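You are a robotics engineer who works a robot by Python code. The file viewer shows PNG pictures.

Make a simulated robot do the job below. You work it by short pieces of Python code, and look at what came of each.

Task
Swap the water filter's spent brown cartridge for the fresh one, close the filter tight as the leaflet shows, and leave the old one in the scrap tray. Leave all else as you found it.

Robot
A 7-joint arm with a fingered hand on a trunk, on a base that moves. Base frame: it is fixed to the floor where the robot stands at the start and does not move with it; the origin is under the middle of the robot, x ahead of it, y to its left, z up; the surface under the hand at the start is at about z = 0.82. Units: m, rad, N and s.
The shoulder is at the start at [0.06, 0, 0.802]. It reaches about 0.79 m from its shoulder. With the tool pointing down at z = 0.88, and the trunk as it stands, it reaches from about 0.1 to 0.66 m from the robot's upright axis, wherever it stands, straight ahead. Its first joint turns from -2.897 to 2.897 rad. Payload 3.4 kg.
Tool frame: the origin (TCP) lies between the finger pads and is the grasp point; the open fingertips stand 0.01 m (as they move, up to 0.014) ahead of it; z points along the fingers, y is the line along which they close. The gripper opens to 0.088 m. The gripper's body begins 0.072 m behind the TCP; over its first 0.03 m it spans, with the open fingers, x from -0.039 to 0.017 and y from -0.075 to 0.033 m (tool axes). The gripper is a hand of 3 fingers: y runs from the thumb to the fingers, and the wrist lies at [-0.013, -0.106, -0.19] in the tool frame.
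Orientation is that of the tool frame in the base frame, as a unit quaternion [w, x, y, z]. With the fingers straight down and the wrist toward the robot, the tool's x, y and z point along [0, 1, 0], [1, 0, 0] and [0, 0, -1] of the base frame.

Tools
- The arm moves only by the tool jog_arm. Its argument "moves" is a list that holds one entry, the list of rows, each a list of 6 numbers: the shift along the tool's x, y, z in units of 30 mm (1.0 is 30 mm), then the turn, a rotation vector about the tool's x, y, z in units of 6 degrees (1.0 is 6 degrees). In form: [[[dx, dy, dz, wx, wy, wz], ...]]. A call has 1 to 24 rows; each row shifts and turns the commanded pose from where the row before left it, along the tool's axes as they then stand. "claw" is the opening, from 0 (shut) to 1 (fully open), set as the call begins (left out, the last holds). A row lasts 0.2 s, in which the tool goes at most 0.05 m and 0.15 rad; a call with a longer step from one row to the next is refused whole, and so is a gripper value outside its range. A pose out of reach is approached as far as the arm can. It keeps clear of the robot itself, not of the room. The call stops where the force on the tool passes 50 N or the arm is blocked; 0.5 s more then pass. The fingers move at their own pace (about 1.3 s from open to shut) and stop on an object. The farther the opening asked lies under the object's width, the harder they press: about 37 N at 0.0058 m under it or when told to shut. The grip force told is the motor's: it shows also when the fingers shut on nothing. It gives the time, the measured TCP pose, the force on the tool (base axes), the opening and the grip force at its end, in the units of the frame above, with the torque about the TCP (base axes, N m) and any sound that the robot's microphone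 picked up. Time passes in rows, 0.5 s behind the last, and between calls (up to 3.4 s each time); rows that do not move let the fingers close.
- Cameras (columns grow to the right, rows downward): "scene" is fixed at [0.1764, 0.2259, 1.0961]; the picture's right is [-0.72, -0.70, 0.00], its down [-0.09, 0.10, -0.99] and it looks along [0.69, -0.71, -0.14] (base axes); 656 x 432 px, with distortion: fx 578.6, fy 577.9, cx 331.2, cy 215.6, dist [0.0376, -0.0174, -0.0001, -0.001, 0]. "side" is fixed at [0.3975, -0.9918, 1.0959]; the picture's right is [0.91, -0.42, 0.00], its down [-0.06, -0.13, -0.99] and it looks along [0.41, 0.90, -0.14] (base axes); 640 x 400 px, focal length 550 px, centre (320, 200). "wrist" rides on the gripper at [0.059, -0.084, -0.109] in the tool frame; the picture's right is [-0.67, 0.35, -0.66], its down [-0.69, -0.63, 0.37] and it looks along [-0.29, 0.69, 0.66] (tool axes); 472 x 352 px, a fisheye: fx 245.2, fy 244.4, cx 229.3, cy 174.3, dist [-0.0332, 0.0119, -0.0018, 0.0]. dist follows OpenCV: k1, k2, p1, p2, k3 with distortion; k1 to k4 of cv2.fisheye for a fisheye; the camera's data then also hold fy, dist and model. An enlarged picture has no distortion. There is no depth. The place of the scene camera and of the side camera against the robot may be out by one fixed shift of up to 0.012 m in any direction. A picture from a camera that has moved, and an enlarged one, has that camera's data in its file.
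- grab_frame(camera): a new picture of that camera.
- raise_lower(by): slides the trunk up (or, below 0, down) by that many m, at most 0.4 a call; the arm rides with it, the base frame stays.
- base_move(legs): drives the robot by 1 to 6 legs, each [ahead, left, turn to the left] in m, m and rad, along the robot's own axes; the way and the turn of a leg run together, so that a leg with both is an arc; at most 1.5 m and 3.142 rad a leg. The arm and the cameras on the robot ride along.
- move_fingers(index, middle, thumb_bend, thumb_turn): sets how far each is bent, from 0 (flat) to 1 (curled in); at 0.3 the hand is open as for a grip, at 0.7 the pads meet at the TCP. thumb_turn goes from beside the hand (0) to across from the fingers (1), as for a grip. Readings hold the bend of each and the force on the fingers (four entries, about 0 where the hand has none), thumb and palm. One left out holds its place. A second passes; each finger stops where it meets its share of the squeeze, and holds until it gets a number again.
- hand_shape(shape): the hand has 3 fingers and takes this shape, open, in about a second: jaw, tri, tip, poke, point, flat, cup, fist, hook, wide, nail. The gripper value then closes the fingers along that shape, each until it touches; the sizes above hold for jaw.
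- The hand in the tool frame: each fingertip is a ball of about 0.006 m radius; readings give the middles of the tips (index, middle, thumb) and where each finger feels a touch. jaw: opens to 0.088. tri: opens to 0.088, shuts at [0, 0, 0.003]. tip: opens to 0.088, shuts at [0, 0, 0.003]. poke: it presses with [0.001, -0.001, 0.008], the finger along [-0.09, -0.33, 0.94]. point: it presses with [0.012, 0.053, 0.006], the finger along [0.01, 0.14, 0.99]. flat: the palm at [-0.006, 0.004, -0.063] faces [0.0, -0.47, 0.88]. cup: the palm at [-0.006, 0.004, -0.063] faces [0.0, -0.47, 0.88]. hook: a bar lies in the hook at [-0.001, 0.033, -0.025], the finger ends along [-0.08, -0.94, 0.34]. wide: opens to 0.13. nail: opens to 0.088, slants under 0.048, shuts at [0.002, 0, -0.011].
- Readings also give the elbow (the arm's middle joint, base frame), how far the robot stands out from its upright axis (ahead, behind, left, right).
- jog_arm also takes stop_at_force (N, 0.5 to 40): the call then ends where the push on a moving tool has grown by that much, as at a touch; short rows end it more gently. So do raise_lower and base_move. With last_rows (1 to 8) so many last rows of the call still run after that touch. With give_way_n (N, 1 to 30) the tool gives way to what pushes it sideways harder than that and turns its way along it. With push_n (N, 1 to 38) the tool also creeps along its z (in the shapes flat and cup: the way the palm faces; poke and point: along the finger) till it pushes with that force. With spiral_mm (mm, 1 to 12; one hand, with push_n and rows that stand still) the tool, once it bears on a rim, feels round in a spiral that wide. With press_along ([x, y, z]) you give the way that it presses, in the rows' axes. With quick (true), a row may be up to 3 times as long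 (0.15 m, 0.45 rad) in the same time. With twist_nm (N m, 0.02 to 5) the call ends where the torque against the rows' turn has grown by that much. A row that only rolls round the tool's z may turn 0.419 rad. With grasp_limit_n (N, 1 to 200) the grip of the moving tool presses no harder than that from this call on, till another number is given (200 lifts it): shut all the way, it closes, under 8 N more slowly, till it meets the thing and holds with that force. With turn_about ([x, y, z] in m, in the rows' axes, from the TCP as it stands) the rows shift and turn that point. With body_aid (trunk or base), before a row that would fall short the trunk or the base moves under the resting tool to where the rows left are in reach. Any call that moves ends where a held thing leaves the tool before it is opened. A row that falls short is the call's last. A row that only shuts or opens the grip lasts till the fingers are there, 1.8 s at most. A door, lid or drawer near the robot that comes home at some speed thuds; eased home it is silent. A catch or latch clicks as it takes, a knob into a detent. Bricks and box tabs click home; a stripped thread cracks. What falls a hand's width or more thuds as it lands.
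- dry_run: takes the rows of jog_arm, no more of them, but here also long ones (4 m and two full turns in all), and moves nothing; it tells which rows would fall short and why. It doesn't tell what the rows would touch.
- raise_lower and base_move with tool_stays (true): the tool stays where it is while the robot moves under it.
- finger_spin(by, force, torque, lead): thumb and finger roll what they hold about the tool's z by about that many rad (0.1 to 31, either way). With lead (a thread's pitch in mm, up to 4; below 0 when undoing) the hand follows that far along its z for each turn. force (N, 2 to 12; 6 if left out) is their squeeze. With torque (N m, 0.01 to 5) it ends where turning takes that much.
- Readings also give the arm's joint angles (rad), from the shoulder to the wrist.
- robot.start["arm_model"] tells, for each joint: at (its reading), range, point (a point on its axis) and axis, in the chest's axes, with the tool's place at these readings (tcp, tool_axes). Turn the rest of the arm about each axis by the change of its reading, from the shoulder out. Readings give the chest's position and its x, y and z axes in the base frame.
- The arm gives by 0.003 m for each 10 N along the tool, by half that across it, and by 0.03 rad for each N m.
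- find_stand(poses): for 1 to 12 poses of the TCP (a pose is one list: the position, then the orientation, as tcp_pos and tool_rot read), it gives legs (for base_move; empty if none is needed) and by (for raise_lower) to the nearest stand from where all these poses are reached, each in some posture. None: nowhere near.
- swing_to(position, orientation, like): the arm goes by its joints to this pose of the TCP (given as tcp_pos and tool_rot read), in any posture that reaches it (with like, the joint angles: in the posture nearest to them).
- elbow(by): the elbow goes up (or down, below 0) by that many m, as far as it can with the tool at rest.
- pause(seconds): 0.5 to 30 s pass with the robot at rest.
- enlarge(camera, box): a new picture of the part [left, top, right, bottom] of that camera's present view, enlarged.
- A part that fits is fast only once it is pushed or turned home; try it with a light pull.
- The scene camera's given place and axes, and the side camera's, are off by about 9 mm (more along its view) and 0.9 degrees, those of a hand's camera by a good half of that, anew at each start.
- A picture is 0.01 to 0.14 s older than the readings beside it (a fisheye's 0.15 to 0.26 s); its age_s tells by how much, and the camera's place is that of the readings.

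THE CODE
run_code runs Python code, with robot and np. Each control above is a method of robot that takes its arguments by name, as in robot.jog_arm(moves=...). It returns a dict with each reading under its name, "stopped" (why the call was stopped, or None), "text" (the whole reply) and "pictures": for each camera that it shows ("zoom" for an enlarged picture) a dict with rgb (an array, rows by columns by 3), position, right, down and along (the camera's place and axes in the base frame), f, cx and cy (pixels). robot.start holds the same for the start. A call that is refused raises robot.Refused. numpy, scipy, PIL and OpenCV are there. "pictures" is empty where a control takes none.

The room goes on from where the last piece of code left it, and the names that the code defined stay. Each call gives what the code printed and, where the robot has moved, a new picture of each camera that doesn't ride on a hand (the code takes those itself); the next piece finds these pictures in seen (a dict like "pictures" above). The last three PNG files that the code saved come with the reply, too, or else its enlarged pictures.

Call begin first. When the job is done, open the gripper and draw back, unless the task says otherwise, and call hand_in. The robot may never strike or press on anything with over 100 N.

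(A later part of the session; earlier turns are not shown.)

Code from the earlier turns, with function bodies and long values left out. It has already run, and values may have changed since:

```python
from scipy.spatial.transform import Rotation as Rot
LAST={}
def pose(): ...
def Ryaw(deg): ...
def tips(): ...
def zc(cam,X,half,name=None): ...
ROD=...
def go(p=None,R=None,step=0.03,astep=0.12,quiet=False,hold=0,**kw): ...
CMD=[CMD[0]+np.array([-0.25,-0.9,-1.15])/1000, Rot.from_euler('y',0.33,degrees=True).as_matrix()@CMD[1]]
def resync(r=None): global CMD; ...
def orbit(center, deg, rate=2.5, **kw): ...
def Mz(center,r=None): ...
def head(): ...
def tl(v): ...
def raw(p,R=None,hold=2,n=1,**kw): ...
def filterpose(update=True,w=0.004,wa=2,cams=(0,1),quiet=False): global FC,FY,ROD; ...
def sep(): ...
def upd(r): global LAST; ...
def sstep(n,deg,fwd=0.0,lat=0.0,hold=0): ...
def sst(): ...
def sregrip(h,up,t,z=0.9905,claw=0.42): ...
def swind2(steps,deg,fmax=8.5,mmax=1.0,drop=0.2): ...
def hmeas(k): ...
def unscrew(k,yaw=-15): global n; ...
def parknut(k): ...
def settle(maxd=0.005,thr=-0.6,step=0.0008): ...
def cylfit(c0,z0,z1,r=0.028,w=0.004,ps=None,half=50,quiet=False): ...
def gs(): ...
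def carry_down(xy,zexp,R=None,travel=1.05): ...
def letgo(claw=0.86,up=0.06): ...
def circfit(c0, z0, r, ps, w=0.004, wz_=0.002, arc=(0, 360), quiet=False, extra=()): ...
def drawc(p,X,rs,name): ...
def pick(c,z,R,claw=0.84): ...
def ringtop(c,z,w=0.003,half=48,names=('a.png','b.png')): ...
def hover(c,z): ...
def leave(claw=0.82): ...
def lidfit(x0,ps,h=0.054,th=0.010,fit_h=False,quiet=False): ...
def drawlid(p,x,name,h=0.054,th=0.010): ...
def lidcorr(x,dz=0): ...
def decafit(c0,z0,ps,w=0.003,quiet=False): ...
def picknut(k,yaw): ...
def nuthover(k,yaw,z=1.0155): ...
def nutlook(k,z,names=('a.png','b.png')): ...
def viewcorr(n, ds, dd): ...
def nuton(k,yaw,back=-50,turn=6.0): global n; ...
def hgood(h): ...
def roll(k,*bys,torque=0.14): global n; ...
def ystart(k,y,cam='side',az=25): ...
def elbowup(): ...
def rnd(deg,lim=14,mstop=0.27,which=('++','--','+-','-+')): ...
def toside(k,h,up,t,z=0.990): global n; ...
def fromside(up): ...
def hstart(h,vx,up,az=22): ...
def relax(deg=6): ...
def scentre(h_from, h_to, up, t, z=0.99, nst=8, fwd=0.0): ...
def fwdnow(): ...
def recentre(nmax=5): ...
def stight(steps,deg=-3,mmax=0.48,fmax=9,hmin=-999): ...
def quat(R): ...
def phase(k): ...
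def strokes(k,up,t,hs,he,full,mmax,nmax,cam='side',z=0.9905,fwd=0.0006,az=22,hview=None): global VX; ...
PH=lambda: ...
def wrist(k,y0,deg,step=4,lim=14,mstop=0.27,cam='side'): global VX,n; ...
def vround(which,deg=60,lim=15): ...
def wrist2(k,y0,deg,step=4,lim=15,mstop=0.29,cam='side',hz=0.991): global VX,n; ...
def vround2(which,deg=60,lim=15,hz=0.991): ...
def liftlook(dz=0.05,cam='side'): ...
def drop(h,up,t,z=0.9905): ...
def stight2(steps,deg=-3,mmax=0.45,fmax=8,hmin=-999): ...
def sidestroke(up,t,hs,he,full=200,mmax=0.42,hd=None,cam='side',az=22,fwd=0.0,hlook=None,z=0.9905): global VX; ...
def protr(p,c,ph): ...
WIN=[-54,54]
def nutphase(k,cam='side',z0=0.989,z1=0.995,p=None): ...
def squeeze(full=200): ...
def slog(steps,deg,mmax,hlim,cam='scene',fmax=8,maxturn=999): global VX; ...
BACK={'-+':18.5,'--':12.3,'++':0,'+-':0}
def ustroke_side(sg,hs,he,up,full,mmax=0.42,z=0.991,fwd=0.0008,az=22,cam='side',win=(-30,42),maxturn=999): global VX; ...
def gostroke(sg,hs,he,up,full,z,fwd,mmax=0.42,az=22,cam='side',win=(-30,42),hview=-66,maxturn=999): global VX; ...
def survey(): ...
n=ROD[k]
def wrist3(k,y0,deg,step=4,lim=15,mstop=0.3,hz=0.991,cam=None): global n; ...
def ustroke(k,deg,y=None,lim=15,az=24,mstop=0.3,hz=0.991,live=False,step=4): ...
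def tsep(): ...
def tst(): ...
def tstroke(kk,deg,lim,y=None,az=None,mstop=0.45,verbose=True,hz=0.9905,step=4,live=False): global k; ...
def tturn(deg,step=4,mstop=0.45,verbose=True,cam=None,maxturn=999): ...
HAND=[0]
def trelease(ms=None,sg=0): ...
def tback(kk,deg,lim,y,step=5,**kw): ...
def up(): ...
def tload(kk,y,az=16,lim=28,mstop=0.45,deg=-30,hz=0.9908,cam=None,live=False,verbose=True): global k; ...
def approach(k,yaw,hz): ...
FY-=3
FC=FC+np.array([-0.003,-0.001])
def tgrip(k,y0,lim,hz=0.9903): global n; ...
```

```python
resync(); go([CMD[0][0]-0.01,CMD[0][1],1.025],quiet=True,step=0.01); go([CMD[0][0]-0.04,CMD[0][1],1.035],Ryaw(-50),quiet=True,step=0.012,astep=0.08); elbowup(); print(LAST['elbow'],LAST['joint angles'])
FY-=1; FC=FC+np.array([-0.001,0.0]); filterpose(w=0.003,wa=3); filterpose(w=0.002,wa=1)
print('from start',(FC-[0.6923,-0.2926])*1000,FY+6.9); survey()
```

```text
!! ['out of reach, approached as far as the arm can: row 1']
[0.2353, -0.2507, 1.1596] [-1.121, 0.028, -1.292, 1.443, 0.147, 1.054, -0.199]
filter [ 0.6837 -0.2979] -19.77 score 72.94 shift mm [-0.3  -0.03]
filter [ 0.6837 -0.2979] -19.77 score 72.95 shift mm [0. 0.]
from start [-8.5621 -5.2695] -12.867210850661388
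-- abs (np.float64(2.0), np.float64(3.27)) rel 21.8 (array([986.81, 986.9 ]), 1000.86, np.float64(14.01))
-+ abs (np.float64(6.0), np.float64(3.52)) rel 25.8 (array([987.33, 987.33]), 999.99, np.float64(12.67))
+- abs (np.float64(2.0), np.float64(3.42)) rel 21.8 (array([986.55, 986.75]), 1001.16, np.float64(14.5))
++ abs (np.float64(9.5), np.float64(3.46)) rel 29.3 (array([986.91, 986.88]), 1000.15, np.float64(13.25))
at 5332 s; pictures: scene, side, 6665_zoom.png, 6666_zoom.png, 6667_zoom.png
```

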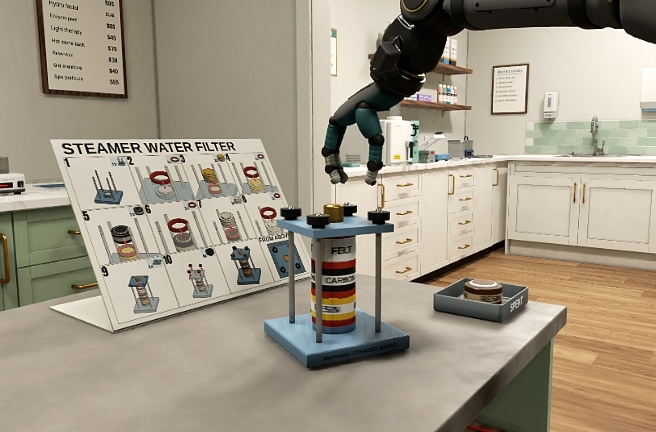

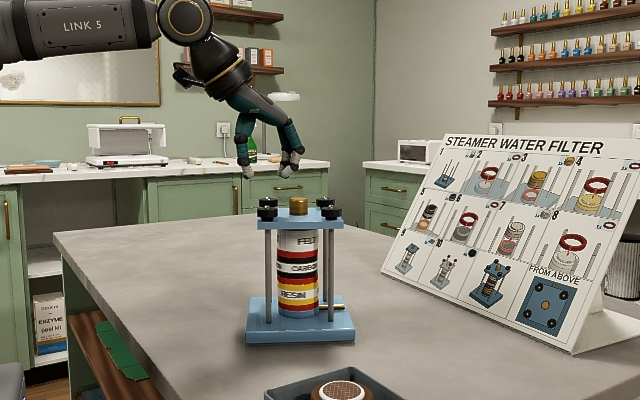

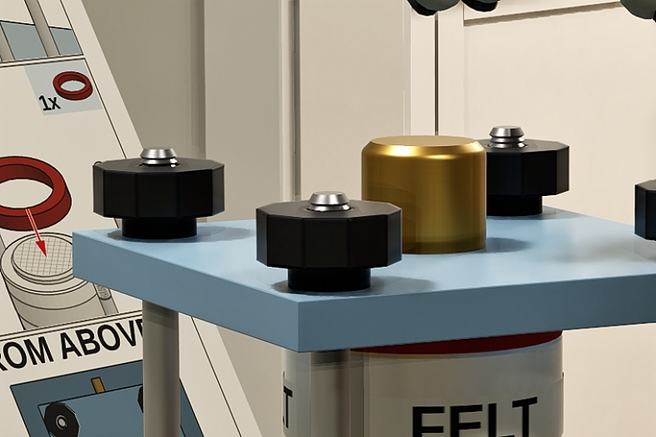

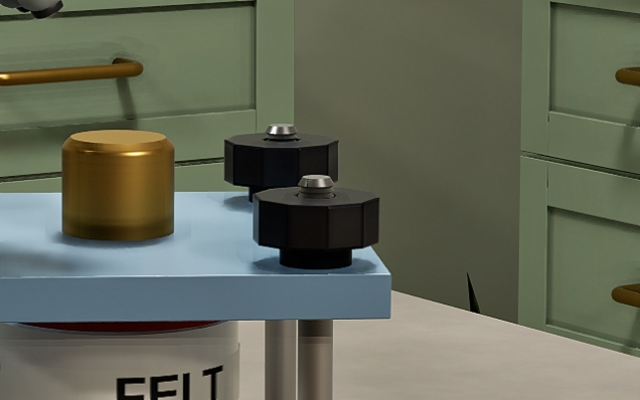

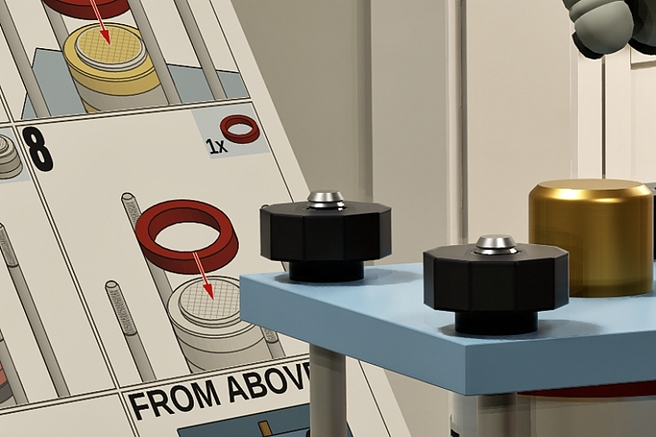

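```python
r=upd(robot.hand_shape(shape='tip')); resync(); r=go(claw=0.42,hold=4,quiet=True)
k='+-'; n=ROD[k]; WIN[:]=[-54,54]; VX=float(nutphase(k,'side')[0]); h0=hstart(84,VX,True,az=22); print(VX,h0)
toside(k,h0-16,True,13)
scentre(head(),h0,True,13,z=0.9902,nst=6,fwd=0.0); print(fwdnow(),tips(),LAST['joint angles'])
if squeeze(200): why=slog(18,-3,0.42,47,cam=None)
if np.linalg.norm(LAST['ft_force'])<2.5: VX=liftlook(); print('rel',(VX-FY)%36)
```

```text
2.0 78.0
at +- 62.0 [-0.206, 0.428, -0.942, 1.789, 1.904, 1.243, -0.555] [0.3269, -0.2538, 1.1309]
centred; mean err mm [-0.2 -0.5  0.6] sd [0.7 0.2 0.3]
-0.0006639597213361388 [[ 0.7323 -0.3565  0.9902]
 [ 0.6967 -0.3943  0.9935]
 [ 0.6844 -0.3475  0.9906]] [0.023, 0.641, -0.841, 1.478, 1.868, 1.573, -0.476]
78.1 F [ 0.4 -2.6  0.2] M 0.01 37.3 33.1 34.4 0.0311 az [25.0, 19.0] nom 22.1 z 0.9901 0.9905 fwd 0.8  
75: M0.05 nut0.0(q0.0) fw1.1 F[ 2.4 -1.1  1.5] sep32.0 z-0.1/-0.1 ff33/34
73: M0.18 nut0.0(q0.0) fw0.3 F[ 0.9 -0.7  1.2] sep32.0 z-0.1/0.1 ff33/35
70: M0.17 nut0.0(q0.0) fw0.3 F[ 1.3 -1.7  1.1] sep33.2 z0.7/0.7 ff33/35
67: M0.20 nut0.0(q0.0) fw0.4 F[ 1.6 -2.   2.8] sep33.2 z0.7/0.8 ff33/35
64: M0.23 nut0.0(q0.0) fw0.3 F[ 0.7 -2.8  2.7] sep33.2 z0.7/0.8 ff33/35
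61: M0.25 nut0.0(q0.0) fw0.3 F[ 1.6 -0.7  1.6] sep33.2 z0.7/0.6 ff34/34
58: M0.25 nut0.0(q0.0) fw0.4 F[ 2.3 -0.1  1.4] sep33.2 z0.7/0.6 ff34/34
55: M0.22 nut0.0(q0.0) fw0.4 F[ 1.1 -0.3  1.8] sep32.3 z0.6/0.8 ff34/34
52: M0.23 nut0.0(q0.0) fw-0.4 F[ 1.4 -0.3  2.2] sep32.3 z0.5/0.7 ff34/34
49: M0.26 nut0.0(q0.0) fw-0.4 F[ 1.4 -0.9  2.7] sep32.3 z0.5/0.7 ff34/34 range
phase (np.float64(18.5), np.float64(3.05)) [(0.9854, 0.9953), (0.9855, 0.9954)]
rel 2.2672108506613853
at 5374 s; pictures: scene, side, 6671_zoom.png, 6725_zoom.png, 6726_zoom.png
```

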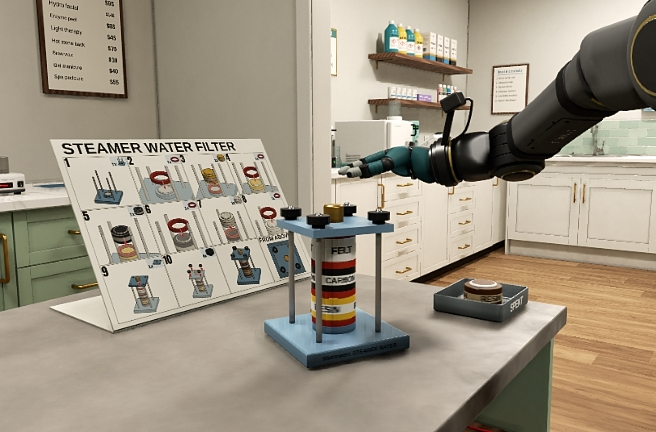

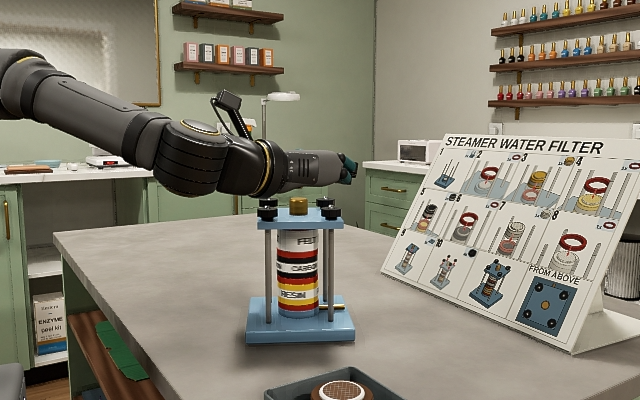

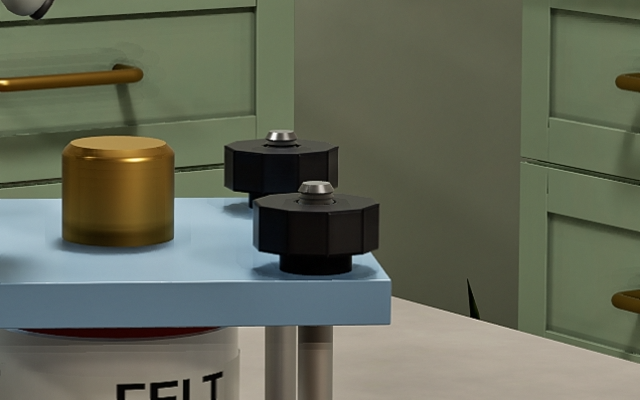

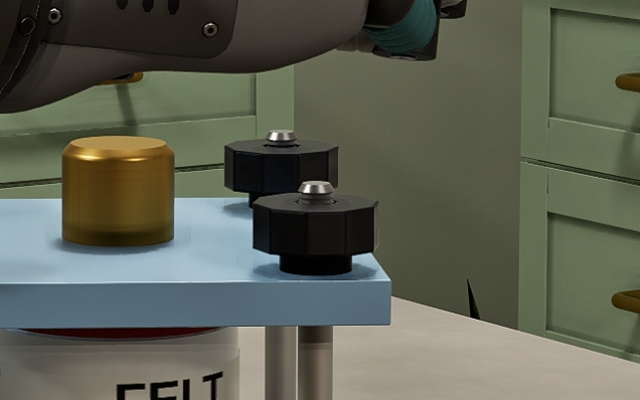

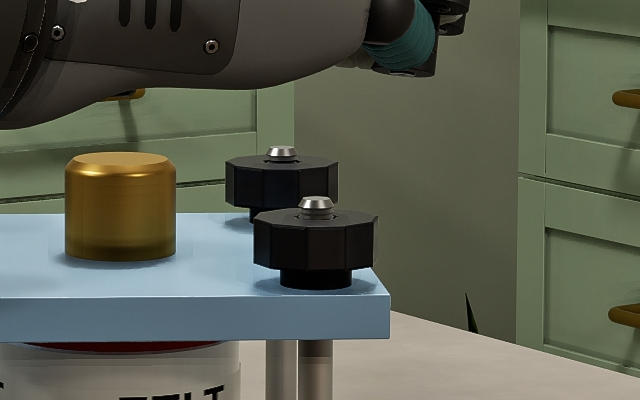

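```python
def sstroke(up_,hs,he,full,mmax,z,fwd=0.0,az=22,cam='side',steps=18):
    global VX
    WIN[:]=[-54,54]; v0=VX; h0=hstart(hs-18,VX,up_,az=az); why='none'
    if drop(h0-14,up_,13,z):
        scentre(head(),h0,up_,13,z=z,nst=6,fwd=fwd); print(round(fwdnow()*1000,1),((tips()[[0,2],2]-0.99)*1000).round(1))
        if squeeze(full): why=slog(steps,-3,mmax,he,cam=None)
    r=upd(robot.pause(seconds=0.5)); print('F',r['mean force'])
    VX=liftlook(cam=cam); print('rel',round((VX-FY)%36,1),'turned',(v0-VX+6)%36-6); return why
why=sstroke(True,102,50,200,0.50,0.9902)
```

```text
centred; mean err mm [ 0.1 -0.9 -1.4] sd [0.9 0.4 0.4]
0.3 [0.7 1.2]
squeeze aborted at 19 94.9 F [21.  -1.   0.4] M 0.02 18.8 28.8 16.8 0.0245 az [1.0, 16.3] nom 22.4 z 1.0007 0.9946 fwd 1.7  
F [-0.33, 0.02, 0.36]
phase (np.float64(18.0), np.float64(3.03)) [(1.0103, 1.03), (1.0175, 1.03)]
rel 1.8 turned 0.5
at 5395 s; pictures: scene, side, 6752_zoom.png, 6753_zoom.png
```

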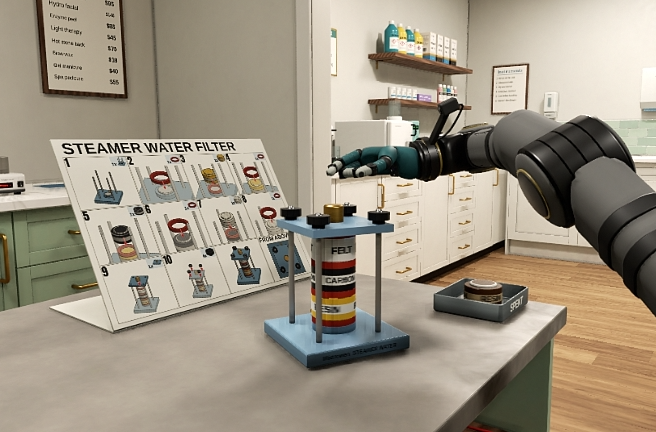

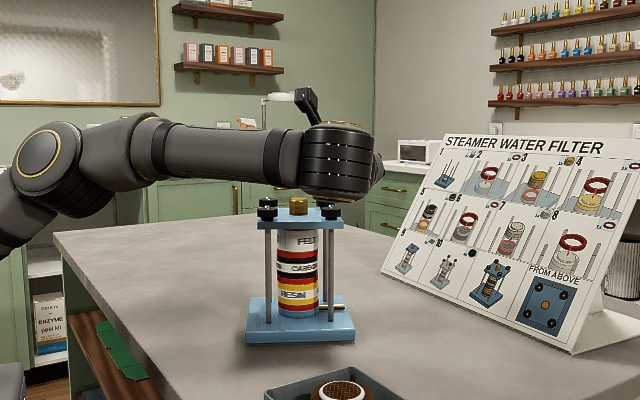

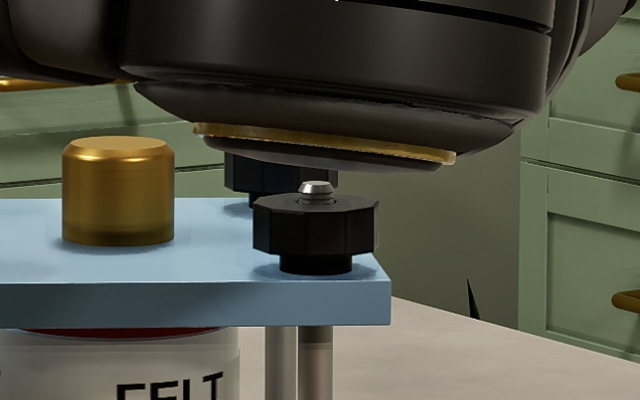

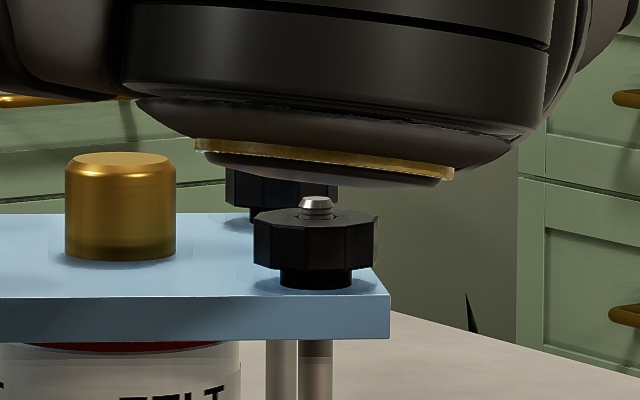

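```python
why=sstroke(True,102,50,200,0.50,0.9891,fwd=-0.0003)
```

```text
centred; mean err mm [-0.4 -0.8  0.5] sd [1.  0.6 0.2]
-1.3 [-1.7 -1.1]
squeeze aborted at 19 94.0 F [14.9 -4.9 -0.1] M 0.01 19.1 24.4 14.7 0.0259 az [0.3, 20.0] nom 22.0 z 1.0008 0.9921 fwd 1.2  
F [0.49, -0.18, -0.19]
phase (np.float64(19.0), np.float64(3.17)) [(1.0097, 1.03), (1.0167, 1.03)]
rel 2.8 turned -1.0
at 5415 s; pictures: scene, side, 6779_zoom.png, 6780_zoom.png
```

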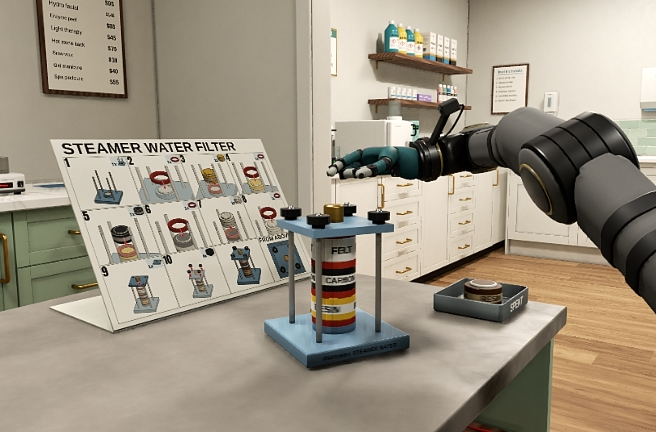

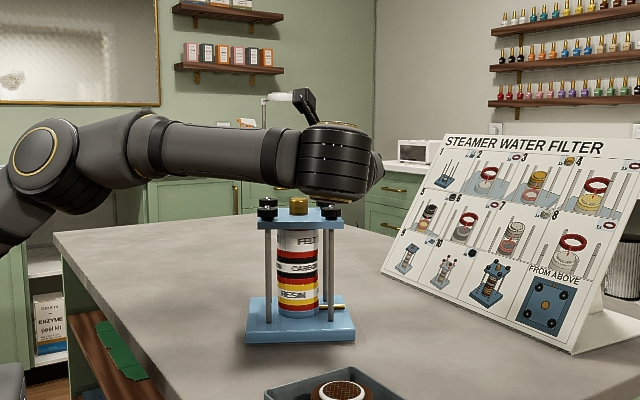

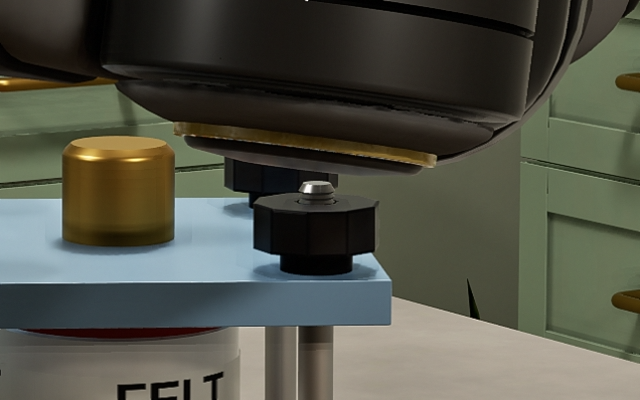

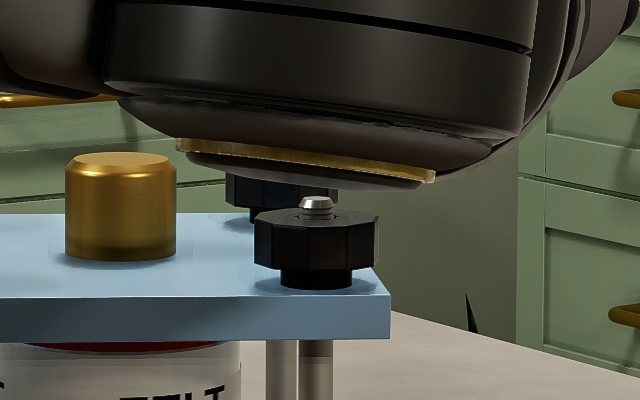

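```python
def squeeze(full=200):
    for lim,hold in ((6,4),(11,2),(19,2),(27,2),(full,2)):
        if lim>full: break
        r=go(claw=0.0,hold=hold,grasp_limit_n=lim,quiet=True); ff=r['finger forces']; F=tl(r['mean force']); fw=fwdnow(); T=tips()
        print('  ',lim,F,ff[0],ff[4],sep(),round(fw*1000,1),((T[[0,2],2]-0.99)*1000).round(1),r['bend'])
        bad=r['stopped'] or min(ff[0],ff[4])<0.5*min(lim,37) or sep()<(0.0320 if lim<=11 else 0.0305) or abs(F[2])>(3.5 if lim<20 else 6) or abs(fw)>0.0035 or abs(F[0])>4 or max(T[0,2],T[2,2])>0.9945
        if bad:
            print('squeeze aborted at',lim,end=' '); sst(); print(); go(claw=0.42,hold=2,quiet=True); resync(); return False
        if lim in (11,19) and abs(fw)>0.001 and F[2]*fw>0: sstep(n,0,fwd=-0.6*fw)
        if lim==full: break
    sst(); print(); return True
orbit(n,70-head(),rate=5); filterpose(w=0.001,wa=0.5,update=False); VX=18.5
why=sstroke(True,104,50,200,0.50,0.9900,fwd=0.0004,az=25)
```

```text
filter [ 0.6838 -0.2979] -19.71 score 72.69 shift mm [ 0.05 -0.06]
centred; mean err mm [-0.6  0.4 -0.6] sd [0.7 0.4 0.3]
0.5 [-1.1 -0.8]
   6 [-0.1  0.1  0.3] 5.8 5.7 0.0362 2.4 [-2.   0.5] [0.6, 0.98, 0.58, 1.0]
   11 [0.3 0.5 1.6] 10.2 9.4 0.0343 2.9 [-0.8 -0.2] [0.6, 1.0, 0.58, 1.0]
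   19 [ 1.1 -0.6  3.5] 16.0 17.1 0.0338 2.5 [ 0.9 -0.7] [0.61, 1.0, 0.59, 1.0]
   27 [ 1.5 -0.5  5.3] 24.6 25.4 0.0324 -0.9 [-0.4  1.2] [0.61, 1.0, 0.59, 1.0]
   200 [ 1.4 -1.2  6. ] 31.7 34.9 0.0325 -0.7 [-0.2  0.5] [0.61, 1.0, 0.59, 1.0]
97.5 F [-0.3 -1.9  6.1] M 0.11 36.9 31.7 34.9 0.0325 az [22.9, 30.0] nom 25.0 z 0.9898 0.9905 fwd -1.0  
95: M-0.05 nut0.0(q0.0) fw-0.7 F[ 1.  -2.2  5.8] sep33.1 z-0.6/-1.0 ff33/35
92: M0.08 nut0.0(q0.0) fw0.3 F[ 0.7 -2.6  5. ] sep31.5 z0.9/0.8 ff32/34
89: M0.15 nut0.0(q0.0) fw-0.4 F[ 1.7 -2.4  5.7] sep31.9 z0.3/0.1 ff32/34
86: M0.21 nut0.0(q0.0) fw-0.3 F[ 2.  -1.   5.6] sep31.2 z0.3/-0.8 ff33/34
84: M0.18 nut0.0(q0.0) fw-0.3 F[ 0.9 -1.   3.2] sep31.2 z0.3/-0.7 ff33/34
80: M0.26 nut0.0(q0.0) fw-0.1 F[ 1.7 -2.   5. ] sep31.2 z0.1/-0.9 ff33/34
77: M0.27 nut0.0(q0.0) fw-0.3 F[ 1.5 -0.8  5.5] sep31.2 z0.1/-0.9 ff34/34
74: M0.28 nut0.0(q0.0) fw0.4 F[ 2.2 -0.7  4.3] sep32.6 z0.1/0.7 ff34/34
72: M0.35 nut0.0(q0.0) fw-0.2 F[ 1.2 -3.   3.8] sep32.3 z0.2/0.7 ff34/35
69: M0.45 nut0.0(q0.0) fw-0.1 F[ 1.1 -1.   4.4] sep32.2 z1.0/-0.0 ff36/35
67: M0.51 nut0.0(q0.0) fw0.9 F[ 1.8 -1.7  5.3] sep31.2 z0.7/0.1 ff37/37
65: M0.53 nut0.0(q0.0) fw1.0 F[ 2.3 -1.3  4.4] sep31.7 z-0.1/0.1 ff37/37 torque
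F [-0.19, -0.03, 0.03]
phase (np.float64(11.5), np.float64(3.25)) [(1.0195, 1.03), (0.9855, 0.9955)]
rel 31.3 turned 7.0
at 5449 s; pictures: scene, side, 6784_zoom.png, 6827_zoom.png, 6828_zoom.png
```

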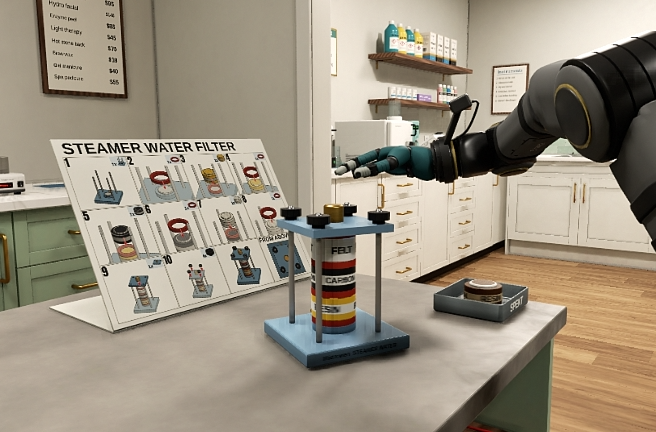

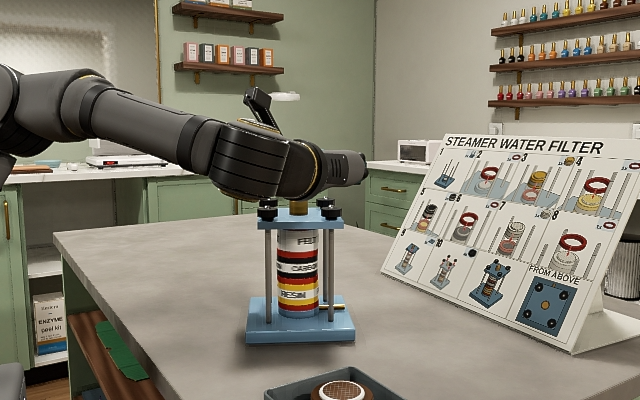

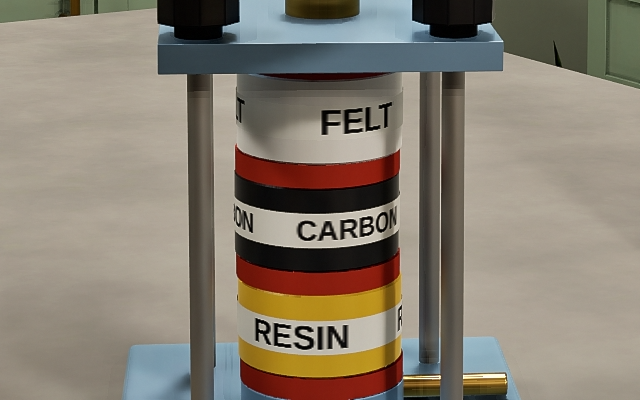

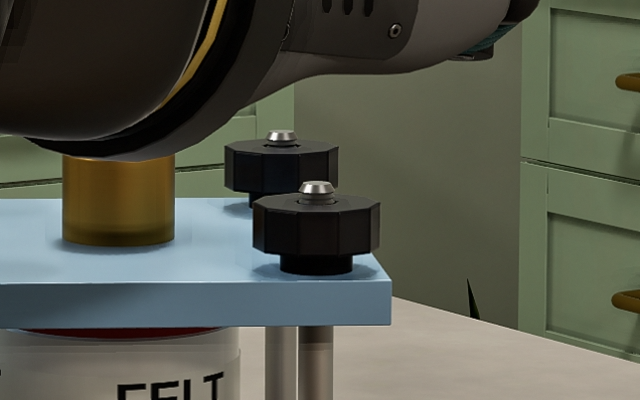

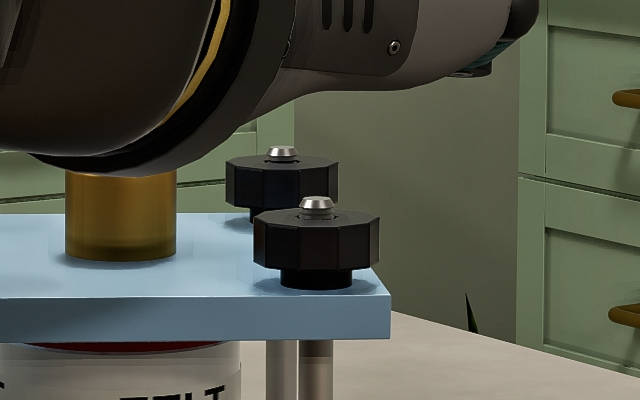

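```python
BACK['+-']=0
resync(); go(CMD[0]+[0,0,-0.015],quiet=True); fromside(True)
r=upd(robot.hand_shape(shape='tri')); resync(); r=go(claw=0.42,hold=4,quiet=True); filterpose(w=0.002,wa=1)
def tturn(deg,step=4,mstop=0.45,verbose=True,cam=None,maxturn=999):
    sg=np.sign(deg); out=[]; hi=0; ms=[]; why='done'; done=0
    while done<abs(deg):
        F=np.array(LAST['ft_force'][:2]); dp=np.zeros(3)
        if np.linalg.norm(F)>2: dp[:2]=0.00012*F
        st_=step if (not ms or ms[-1]<mstop-0.12) else 3; done+=st_
        r=raw(CMD[0]+dp,Rot.from_euler('z',sg*st_,degrees=True).as_matrix()@CMD[1],hold=0); m=-sg*Mz(n); ms.append(m); T=tips()
        bad=r['stopped'] or np.linalg.norm(r['ft_force'][:2])>6 or np.linalg.norm(pose()[0][:2]-n)>0.0045 or tsep()<0.0295 or T[:,2].max()>0.9945
        s=tst()
        if bad: go(claw=0.42,hold=2,quiet=True); resync(); out.append('%d: %.2f %s STOP'%(sg*done,m,s)); why='bad'; break
        out.append('%d:%.2f'%(sg*done,m)+(' '+s if verbose else '')); hi=hi+1 if m>mstop else 0
        if hi>=2 or m>mstop+0.03: why='torque'; break
    HAND[0]=done
    print(('\n' if verbose else ' ').join(out),why); return ms,why
ms,why=tback('-+',-88,20,45,step=8,hz=0.9908,mstop=0.26)
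if why=='done':
    up(); elbowup(); ms,why=tback('-+',-72,25,40,step=6,hz=0.9904,mstop=0.28)
```

```text
!! ['out of reach, approached as far as the arm can: row 1']
filter [ 0.6838 -0.2979] -19.72 score 73.37 shift mm [ 0.05 -0.08]
-+ err [0.3 0.7 0.2] elbow [0.3012, -0.2213, 1.1386]
grip F[-1.   0.7 -0.1] ff[10, 11, 0, 0, 19, 0] sep31.6 w15.1 z[-1.  -1.2  0.1]
-8:0.07 -16:0.10 -24:0.08 -32:0.08 -40:0.12 -48:0.13 -56:0.16 -59:0.13 -67:0.17 -70:0.16 -73:0.14 -76:0.16 -79:0.20 -82:0.19 -85:0.20 -88:0.22 done
   az 3 phase rel 25.7 -> 15.2 d mod36 10.5 (array([987.13, 987.11]), 1000.07, np.float64(12.95))
    -+ est -78 d -82.5 BACK 125.7
   !! ['out of reach, approached as far as the arm can: row 1']
-+ err [ 0.2 -0.5  0.4] elbow [0.2915, -0.2242, 1.143]
grip F[-0.2  0.1  0.5] ff[13, 12, 0, 0, 24, 0] sep32.9 w15.8 z[-0.1  0.   1.6]
-6:0.15 -12:0.14 -18:0.18 -21:0.17 -24:0.22 -27:0.23 -30:0.26 -33:0.18 -36:0.19 -39:0.24 -42:0.20 -45:0.18 -48:0.13 -54:0.18 -57:0.21 -60:0.22 -63:0.26 -66:0.28 -69:0.27 -72:0.28 done
   az 8 phase rel 16.2 -> 35.2 d mod36 17.0 (array([986.99, 986.96]), 999.98, np.float64(13.01))
    -+ est -59 d -52.5 BACK 73.2
at 5541 s; pictures: scene, side, 6891_zoom.png, 6941_zoom.png, 6942_zoom.png
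```

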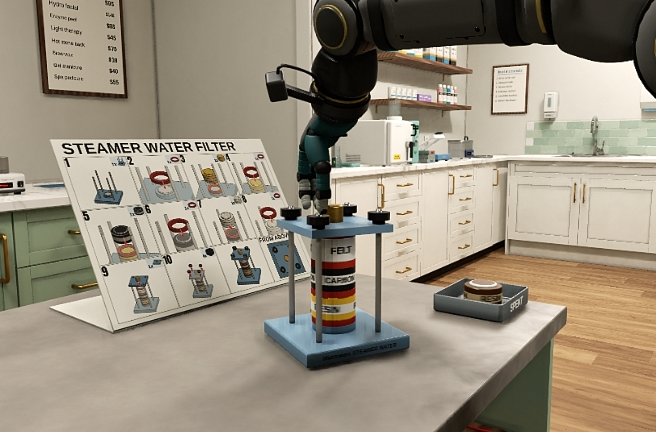

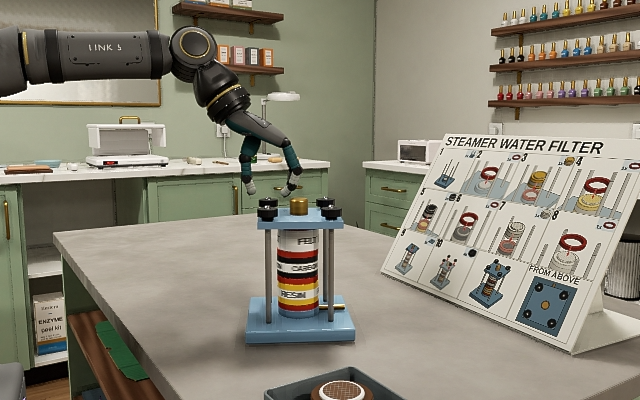

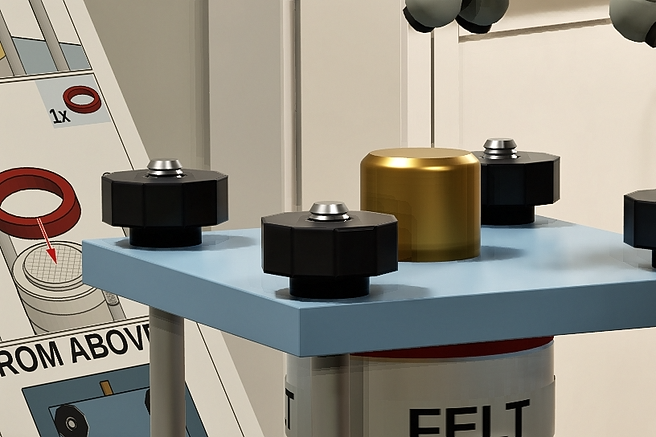

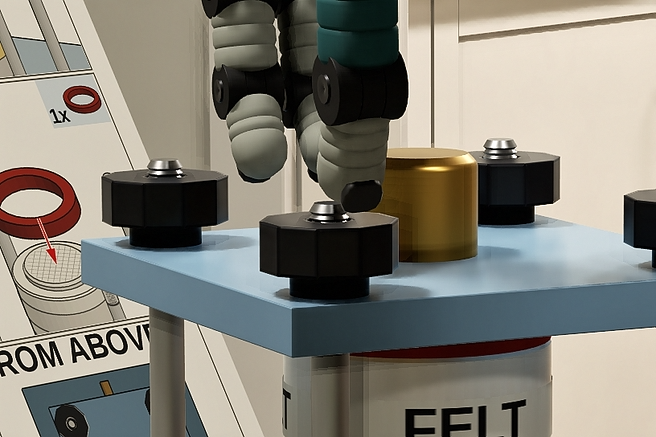

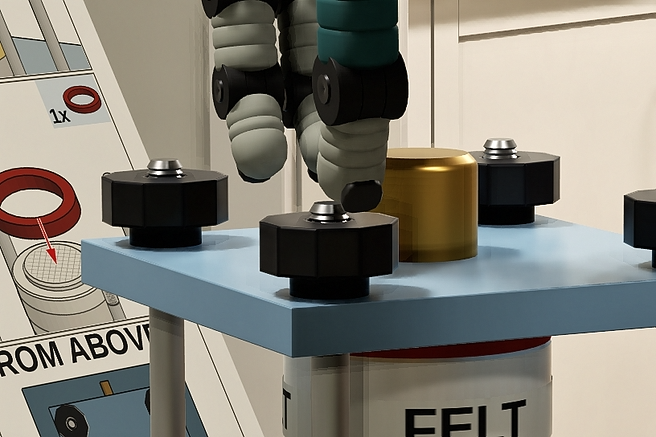

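```python
up(); elbowup(); filterpose(w=0.002,wa=1)
def tback(kk,deg,lim,y,step=5,cam=None,**kw):
    global k
    k=kk; cam=cam or ('scene' if kk in('-+','++') else 'side'); WIN[:]=[-54,54]
    p0=nutphase(kk,cam)[0]; ms=[]; why='nogrip'; HAND[0]=0
    az=kw.get('az'); y0=y if az is None else y+((p0+az-y+18)%36-18)
    if tgrip(k,y0,lim,kw.get('hz',0.9903)): ms,why=tturn(deg,step=step,mstop=kw.get('mstop',0.28),verbose=False)
    trelease(); up(); elbowup(); filterpose(w=0.001,wa=1,quiet=True); p=zc(cam,[*ROD[k],0.997],55); p1=nutphase(kk,cam,p=p)[0]
    sg=np.sign(deg); est=sg*max(0,HAND[0]-3-35*np.mean(ms[-2:])) if ms else 0
    d=est+((p1-p0-est+18)%36-18); BACK[kk]+=d; print('   ',kk,'az',round((y0-p0)%36),'est',round(est),'d',d,'BACK',round(BACK[kk],1),'rel',round((p1-FY)%36,1),protr(p,ROD[k],p1),'FY',round(FY,1)); return ms,why
ms,why=tback('++',-78,25,18,step=6,hz=0.9901,mstop=0.28,az=4)
```

```text
!! ['out of reach, approached as far as the arm can: row 1']
filter [ 0.6838 -0.2979] -19.75 score 73.29 shift mm [-0.    0.01]
++ err [ 0.5  0.  -0.1] elbow [0.3498, -0.2144, 1.1106]
grip F[ 0.2 -0.8  0.4] ff[11, 11, 0, 0, 23, 0] sep31.7 w16.4 z[-0.8 -1.6 -0.5]
-6:0.08 -12:0.11 -18:0.10 -24:0.09 -30:0.16 -33:0.10 -39:0.14 -45:0.15 -51:0.19 -54:0.18 -57:0.14 -63:0.20 -66:0.17 -69:0.22 -72:0.20 -75:0.28 -78:0.25 done
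   !! ['out of reach, approached as far as the arm can: row 1 (row 1: the arm is stretched; short by 0.006 m and 0.0 rad)']
   !! ['out of reach, approached as far as the arm can: row 1 (row 1: the arm is stretched; short by 0.011 m and 0.0 rad)']
   !! ['out of reach, approached as far as the arm can: row 1']
    ++ az 4 est -66 d -63.5 BACK 26.0 rel 1.7 (array([986.68, 986.67]), 1000.17, np.float64(13.5)) FY -19.7
at 5584 s; pictures: scene, side, 6996_zoom.png, 6997_zoom.png, 6998_zoom.png
```

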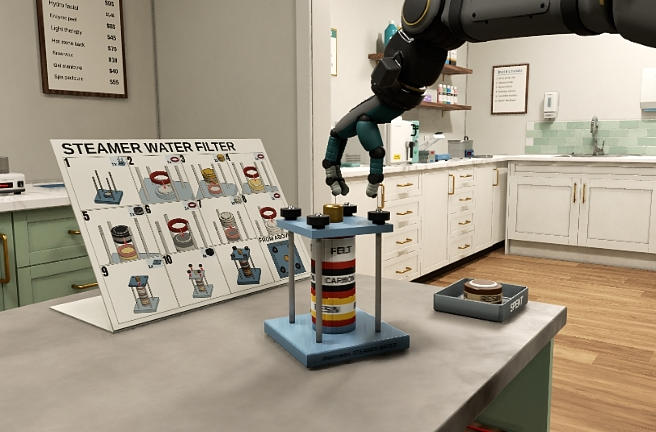

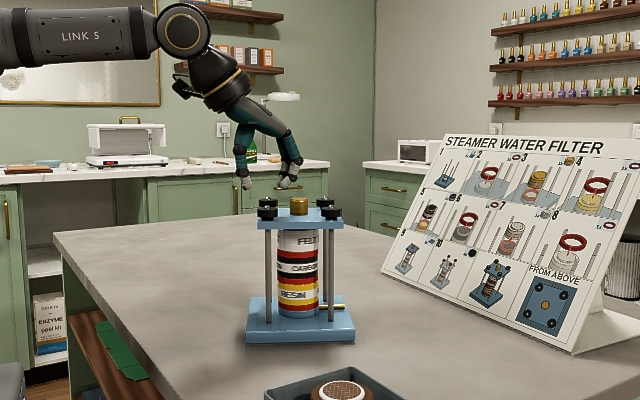

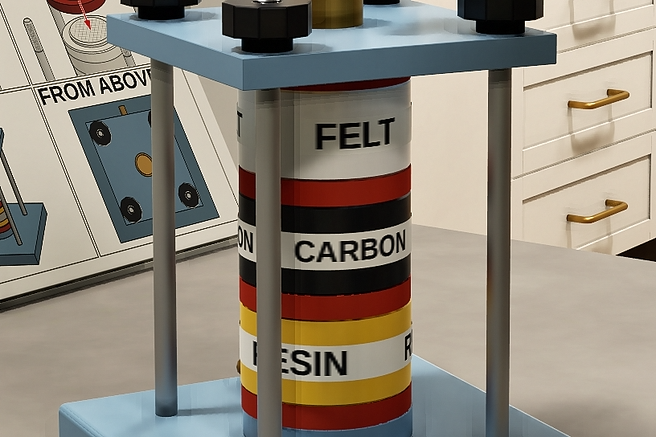

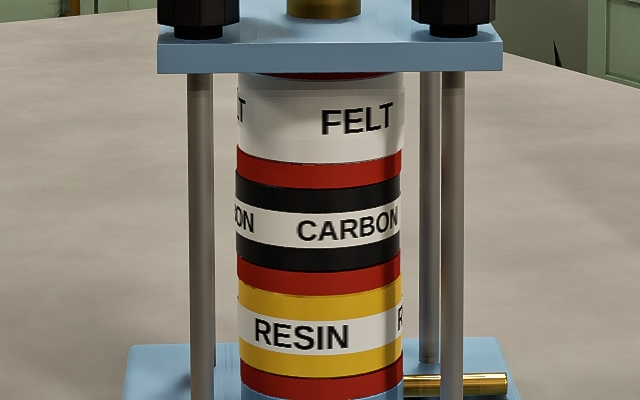

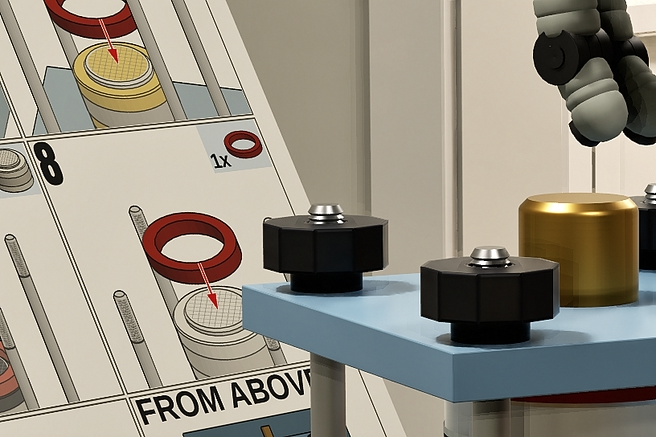

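```python
elbowup(); print(LAST['tcp_pos'],LAST['elbow'])
ms,why=tback('-+',-66,26,35,step=6,hz=0.9901,mstop=0.29,az=4)
elbowup()
ms,why=tback('++',-45,26,8,step=5,hz=0.9899,mstop=0.29,az=4)
```

```text
!! ['out of reach, approached as far as the arm can: row 1']
[0.6399, -0.2902, 1.0405] [0.2375, -0.2388, 1.1579]
-+ err [-0.3  0.5 -0.6] elbow [0.2601, -0.2201, 1.1551]
grip F[ 3.8 -1.1 -0.3] ff[12, 12, 0, 0, 22, 0] sep31.7 w16.0 z[-1.3 -0.8  0.1]
-6:0.14 -12:0.16 -18:0.11 -24: 0.25 F[ 1.7 -0.6 -0. ] ff[10, 14, 0, 0, 22, 0] sep31.7 w16.7 z[-0.8 -1.5  0. ] STOP bad
   !! ['out of reach, approached as far as the arm can: row 1']
    -+ az 4 est -15 d -7.5 BACK 65.7 rel 27.8 (array([986.94, 986.93]), 1000.01, np.float64(13.08)) FY -19.8
   !! ['out of reach, approached as far as the arm can: row 1']
++ err [-0.7  0.7  0.5] elbow [0.3463, -0.3541, 1.0915]
grip F[ 0.7 -0.4  0.1] ff[12, 14, 0, 0, 25, 0] sep31.1 w14.9 z[-0.6 -0.4  0.6]
-5:0.06 -10:0.02 -15:0.13 -20:0.30 -23:0.38 torque
   !! ['out of reach, approached as far as the arm can: row 1']
    ++ az 4 est -8 d 0.0 BACK 26.0 rel 1.8 (array([986.68, 986.66]), 1000.17, np.float64(13.51)) FY -19.8
at 5645 s; pictures: scene, side, 7079_zoom.png, 7080_zoom.png, 7081_zoom.png
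```

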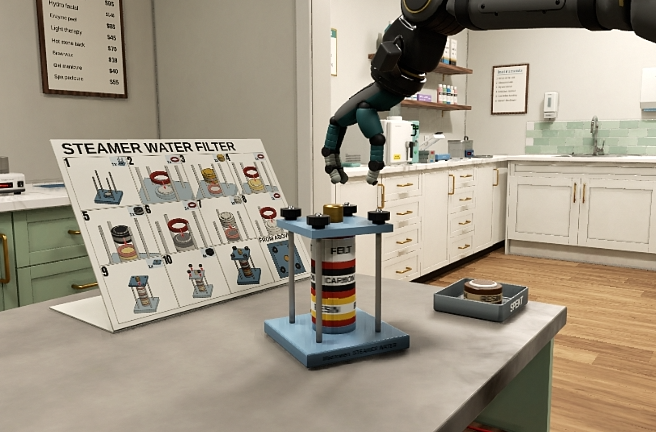

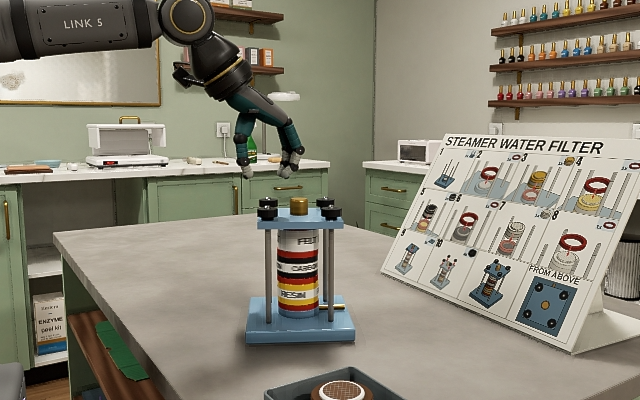

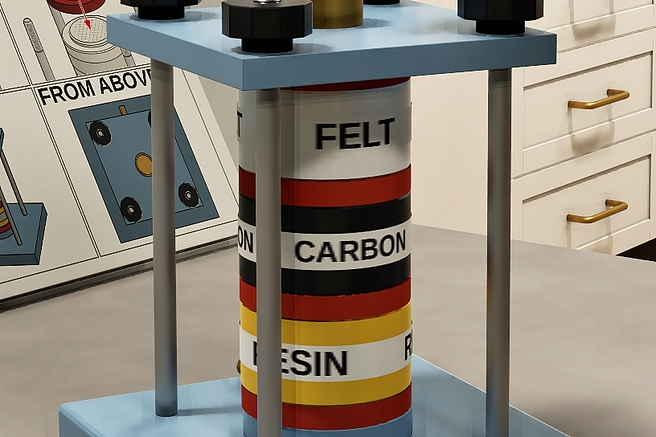

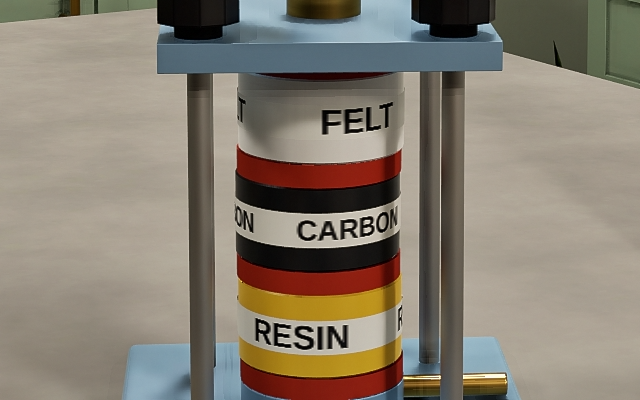

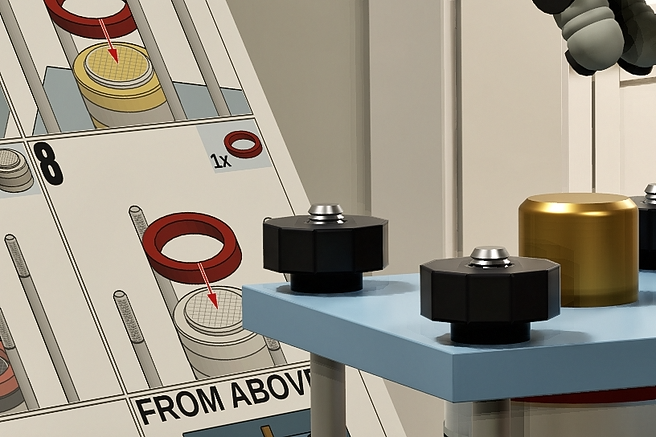

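```python
r=upd(robot.hand_shape(shape='tip')); resync(); r=go(claw=0.42,hold=4,quiet=True)
k='-+'; n=ROD[k]; WIN[:]=[-54,54]; VX=float(nutphase(k,'scene')[0]); h0=hstart(-62,VX,False,az=25); print(VX,h0)
toside(k,h0-14,False,13)
scentre(head(),h0,False,13,z=0.9912,nst=6,fwd=0.002); print(fwdnow(),tips(),LAST['joint angles'])
r=go(claw=0.0,hold=4,grasp_limit_n=6,quiet=True); sst(); print()
r=go(claw=0.0,hold=3,grasp_limit_n=11,quiet=True); sst(); print(tl(r['mean force']))
_=zc('side',[*n,0.995],53)
```

```text
8.0 -57.0
at -+ -71.1 [-1.759, 0.967, -1.78, 2.019, -0.307, 0.291, -0.147] [0.1936, -0.0393, 1.0512]
centred; mean err mm [1.8 0.6 0.2] sd [0.3 0.5 0.5]
0.0015952589950065663 [[ 0.6807 -0.2319  0.9915]
 [ 0.6372 -0.2132  1.0092]
 [ 0.6388 -0.2577  0.9915]] [-1.894, 0.831, -1.906, 2.185, -0.394, -0.014, -0.253]
-56.9 F [-1.1 -0.3  0.2] M 0.01 6.5 3.9 4.6 0.0364 az [11.7, 33.5] nom 25.1 z 0.9907 0.991 fwd 3.4  
-56.9 F [-0.8 -0.5  0.7] M -0.01 11.0 9.2 9.8 0.0333 az [12.3, 35.6] nom 25.1 z 0.9907 0.9908 fwd 3.3  [-0.4 -0.8  0.3]
at 5673 s; pictures: scene, side, 7085_zoom.png, 7119_zoom.png
```

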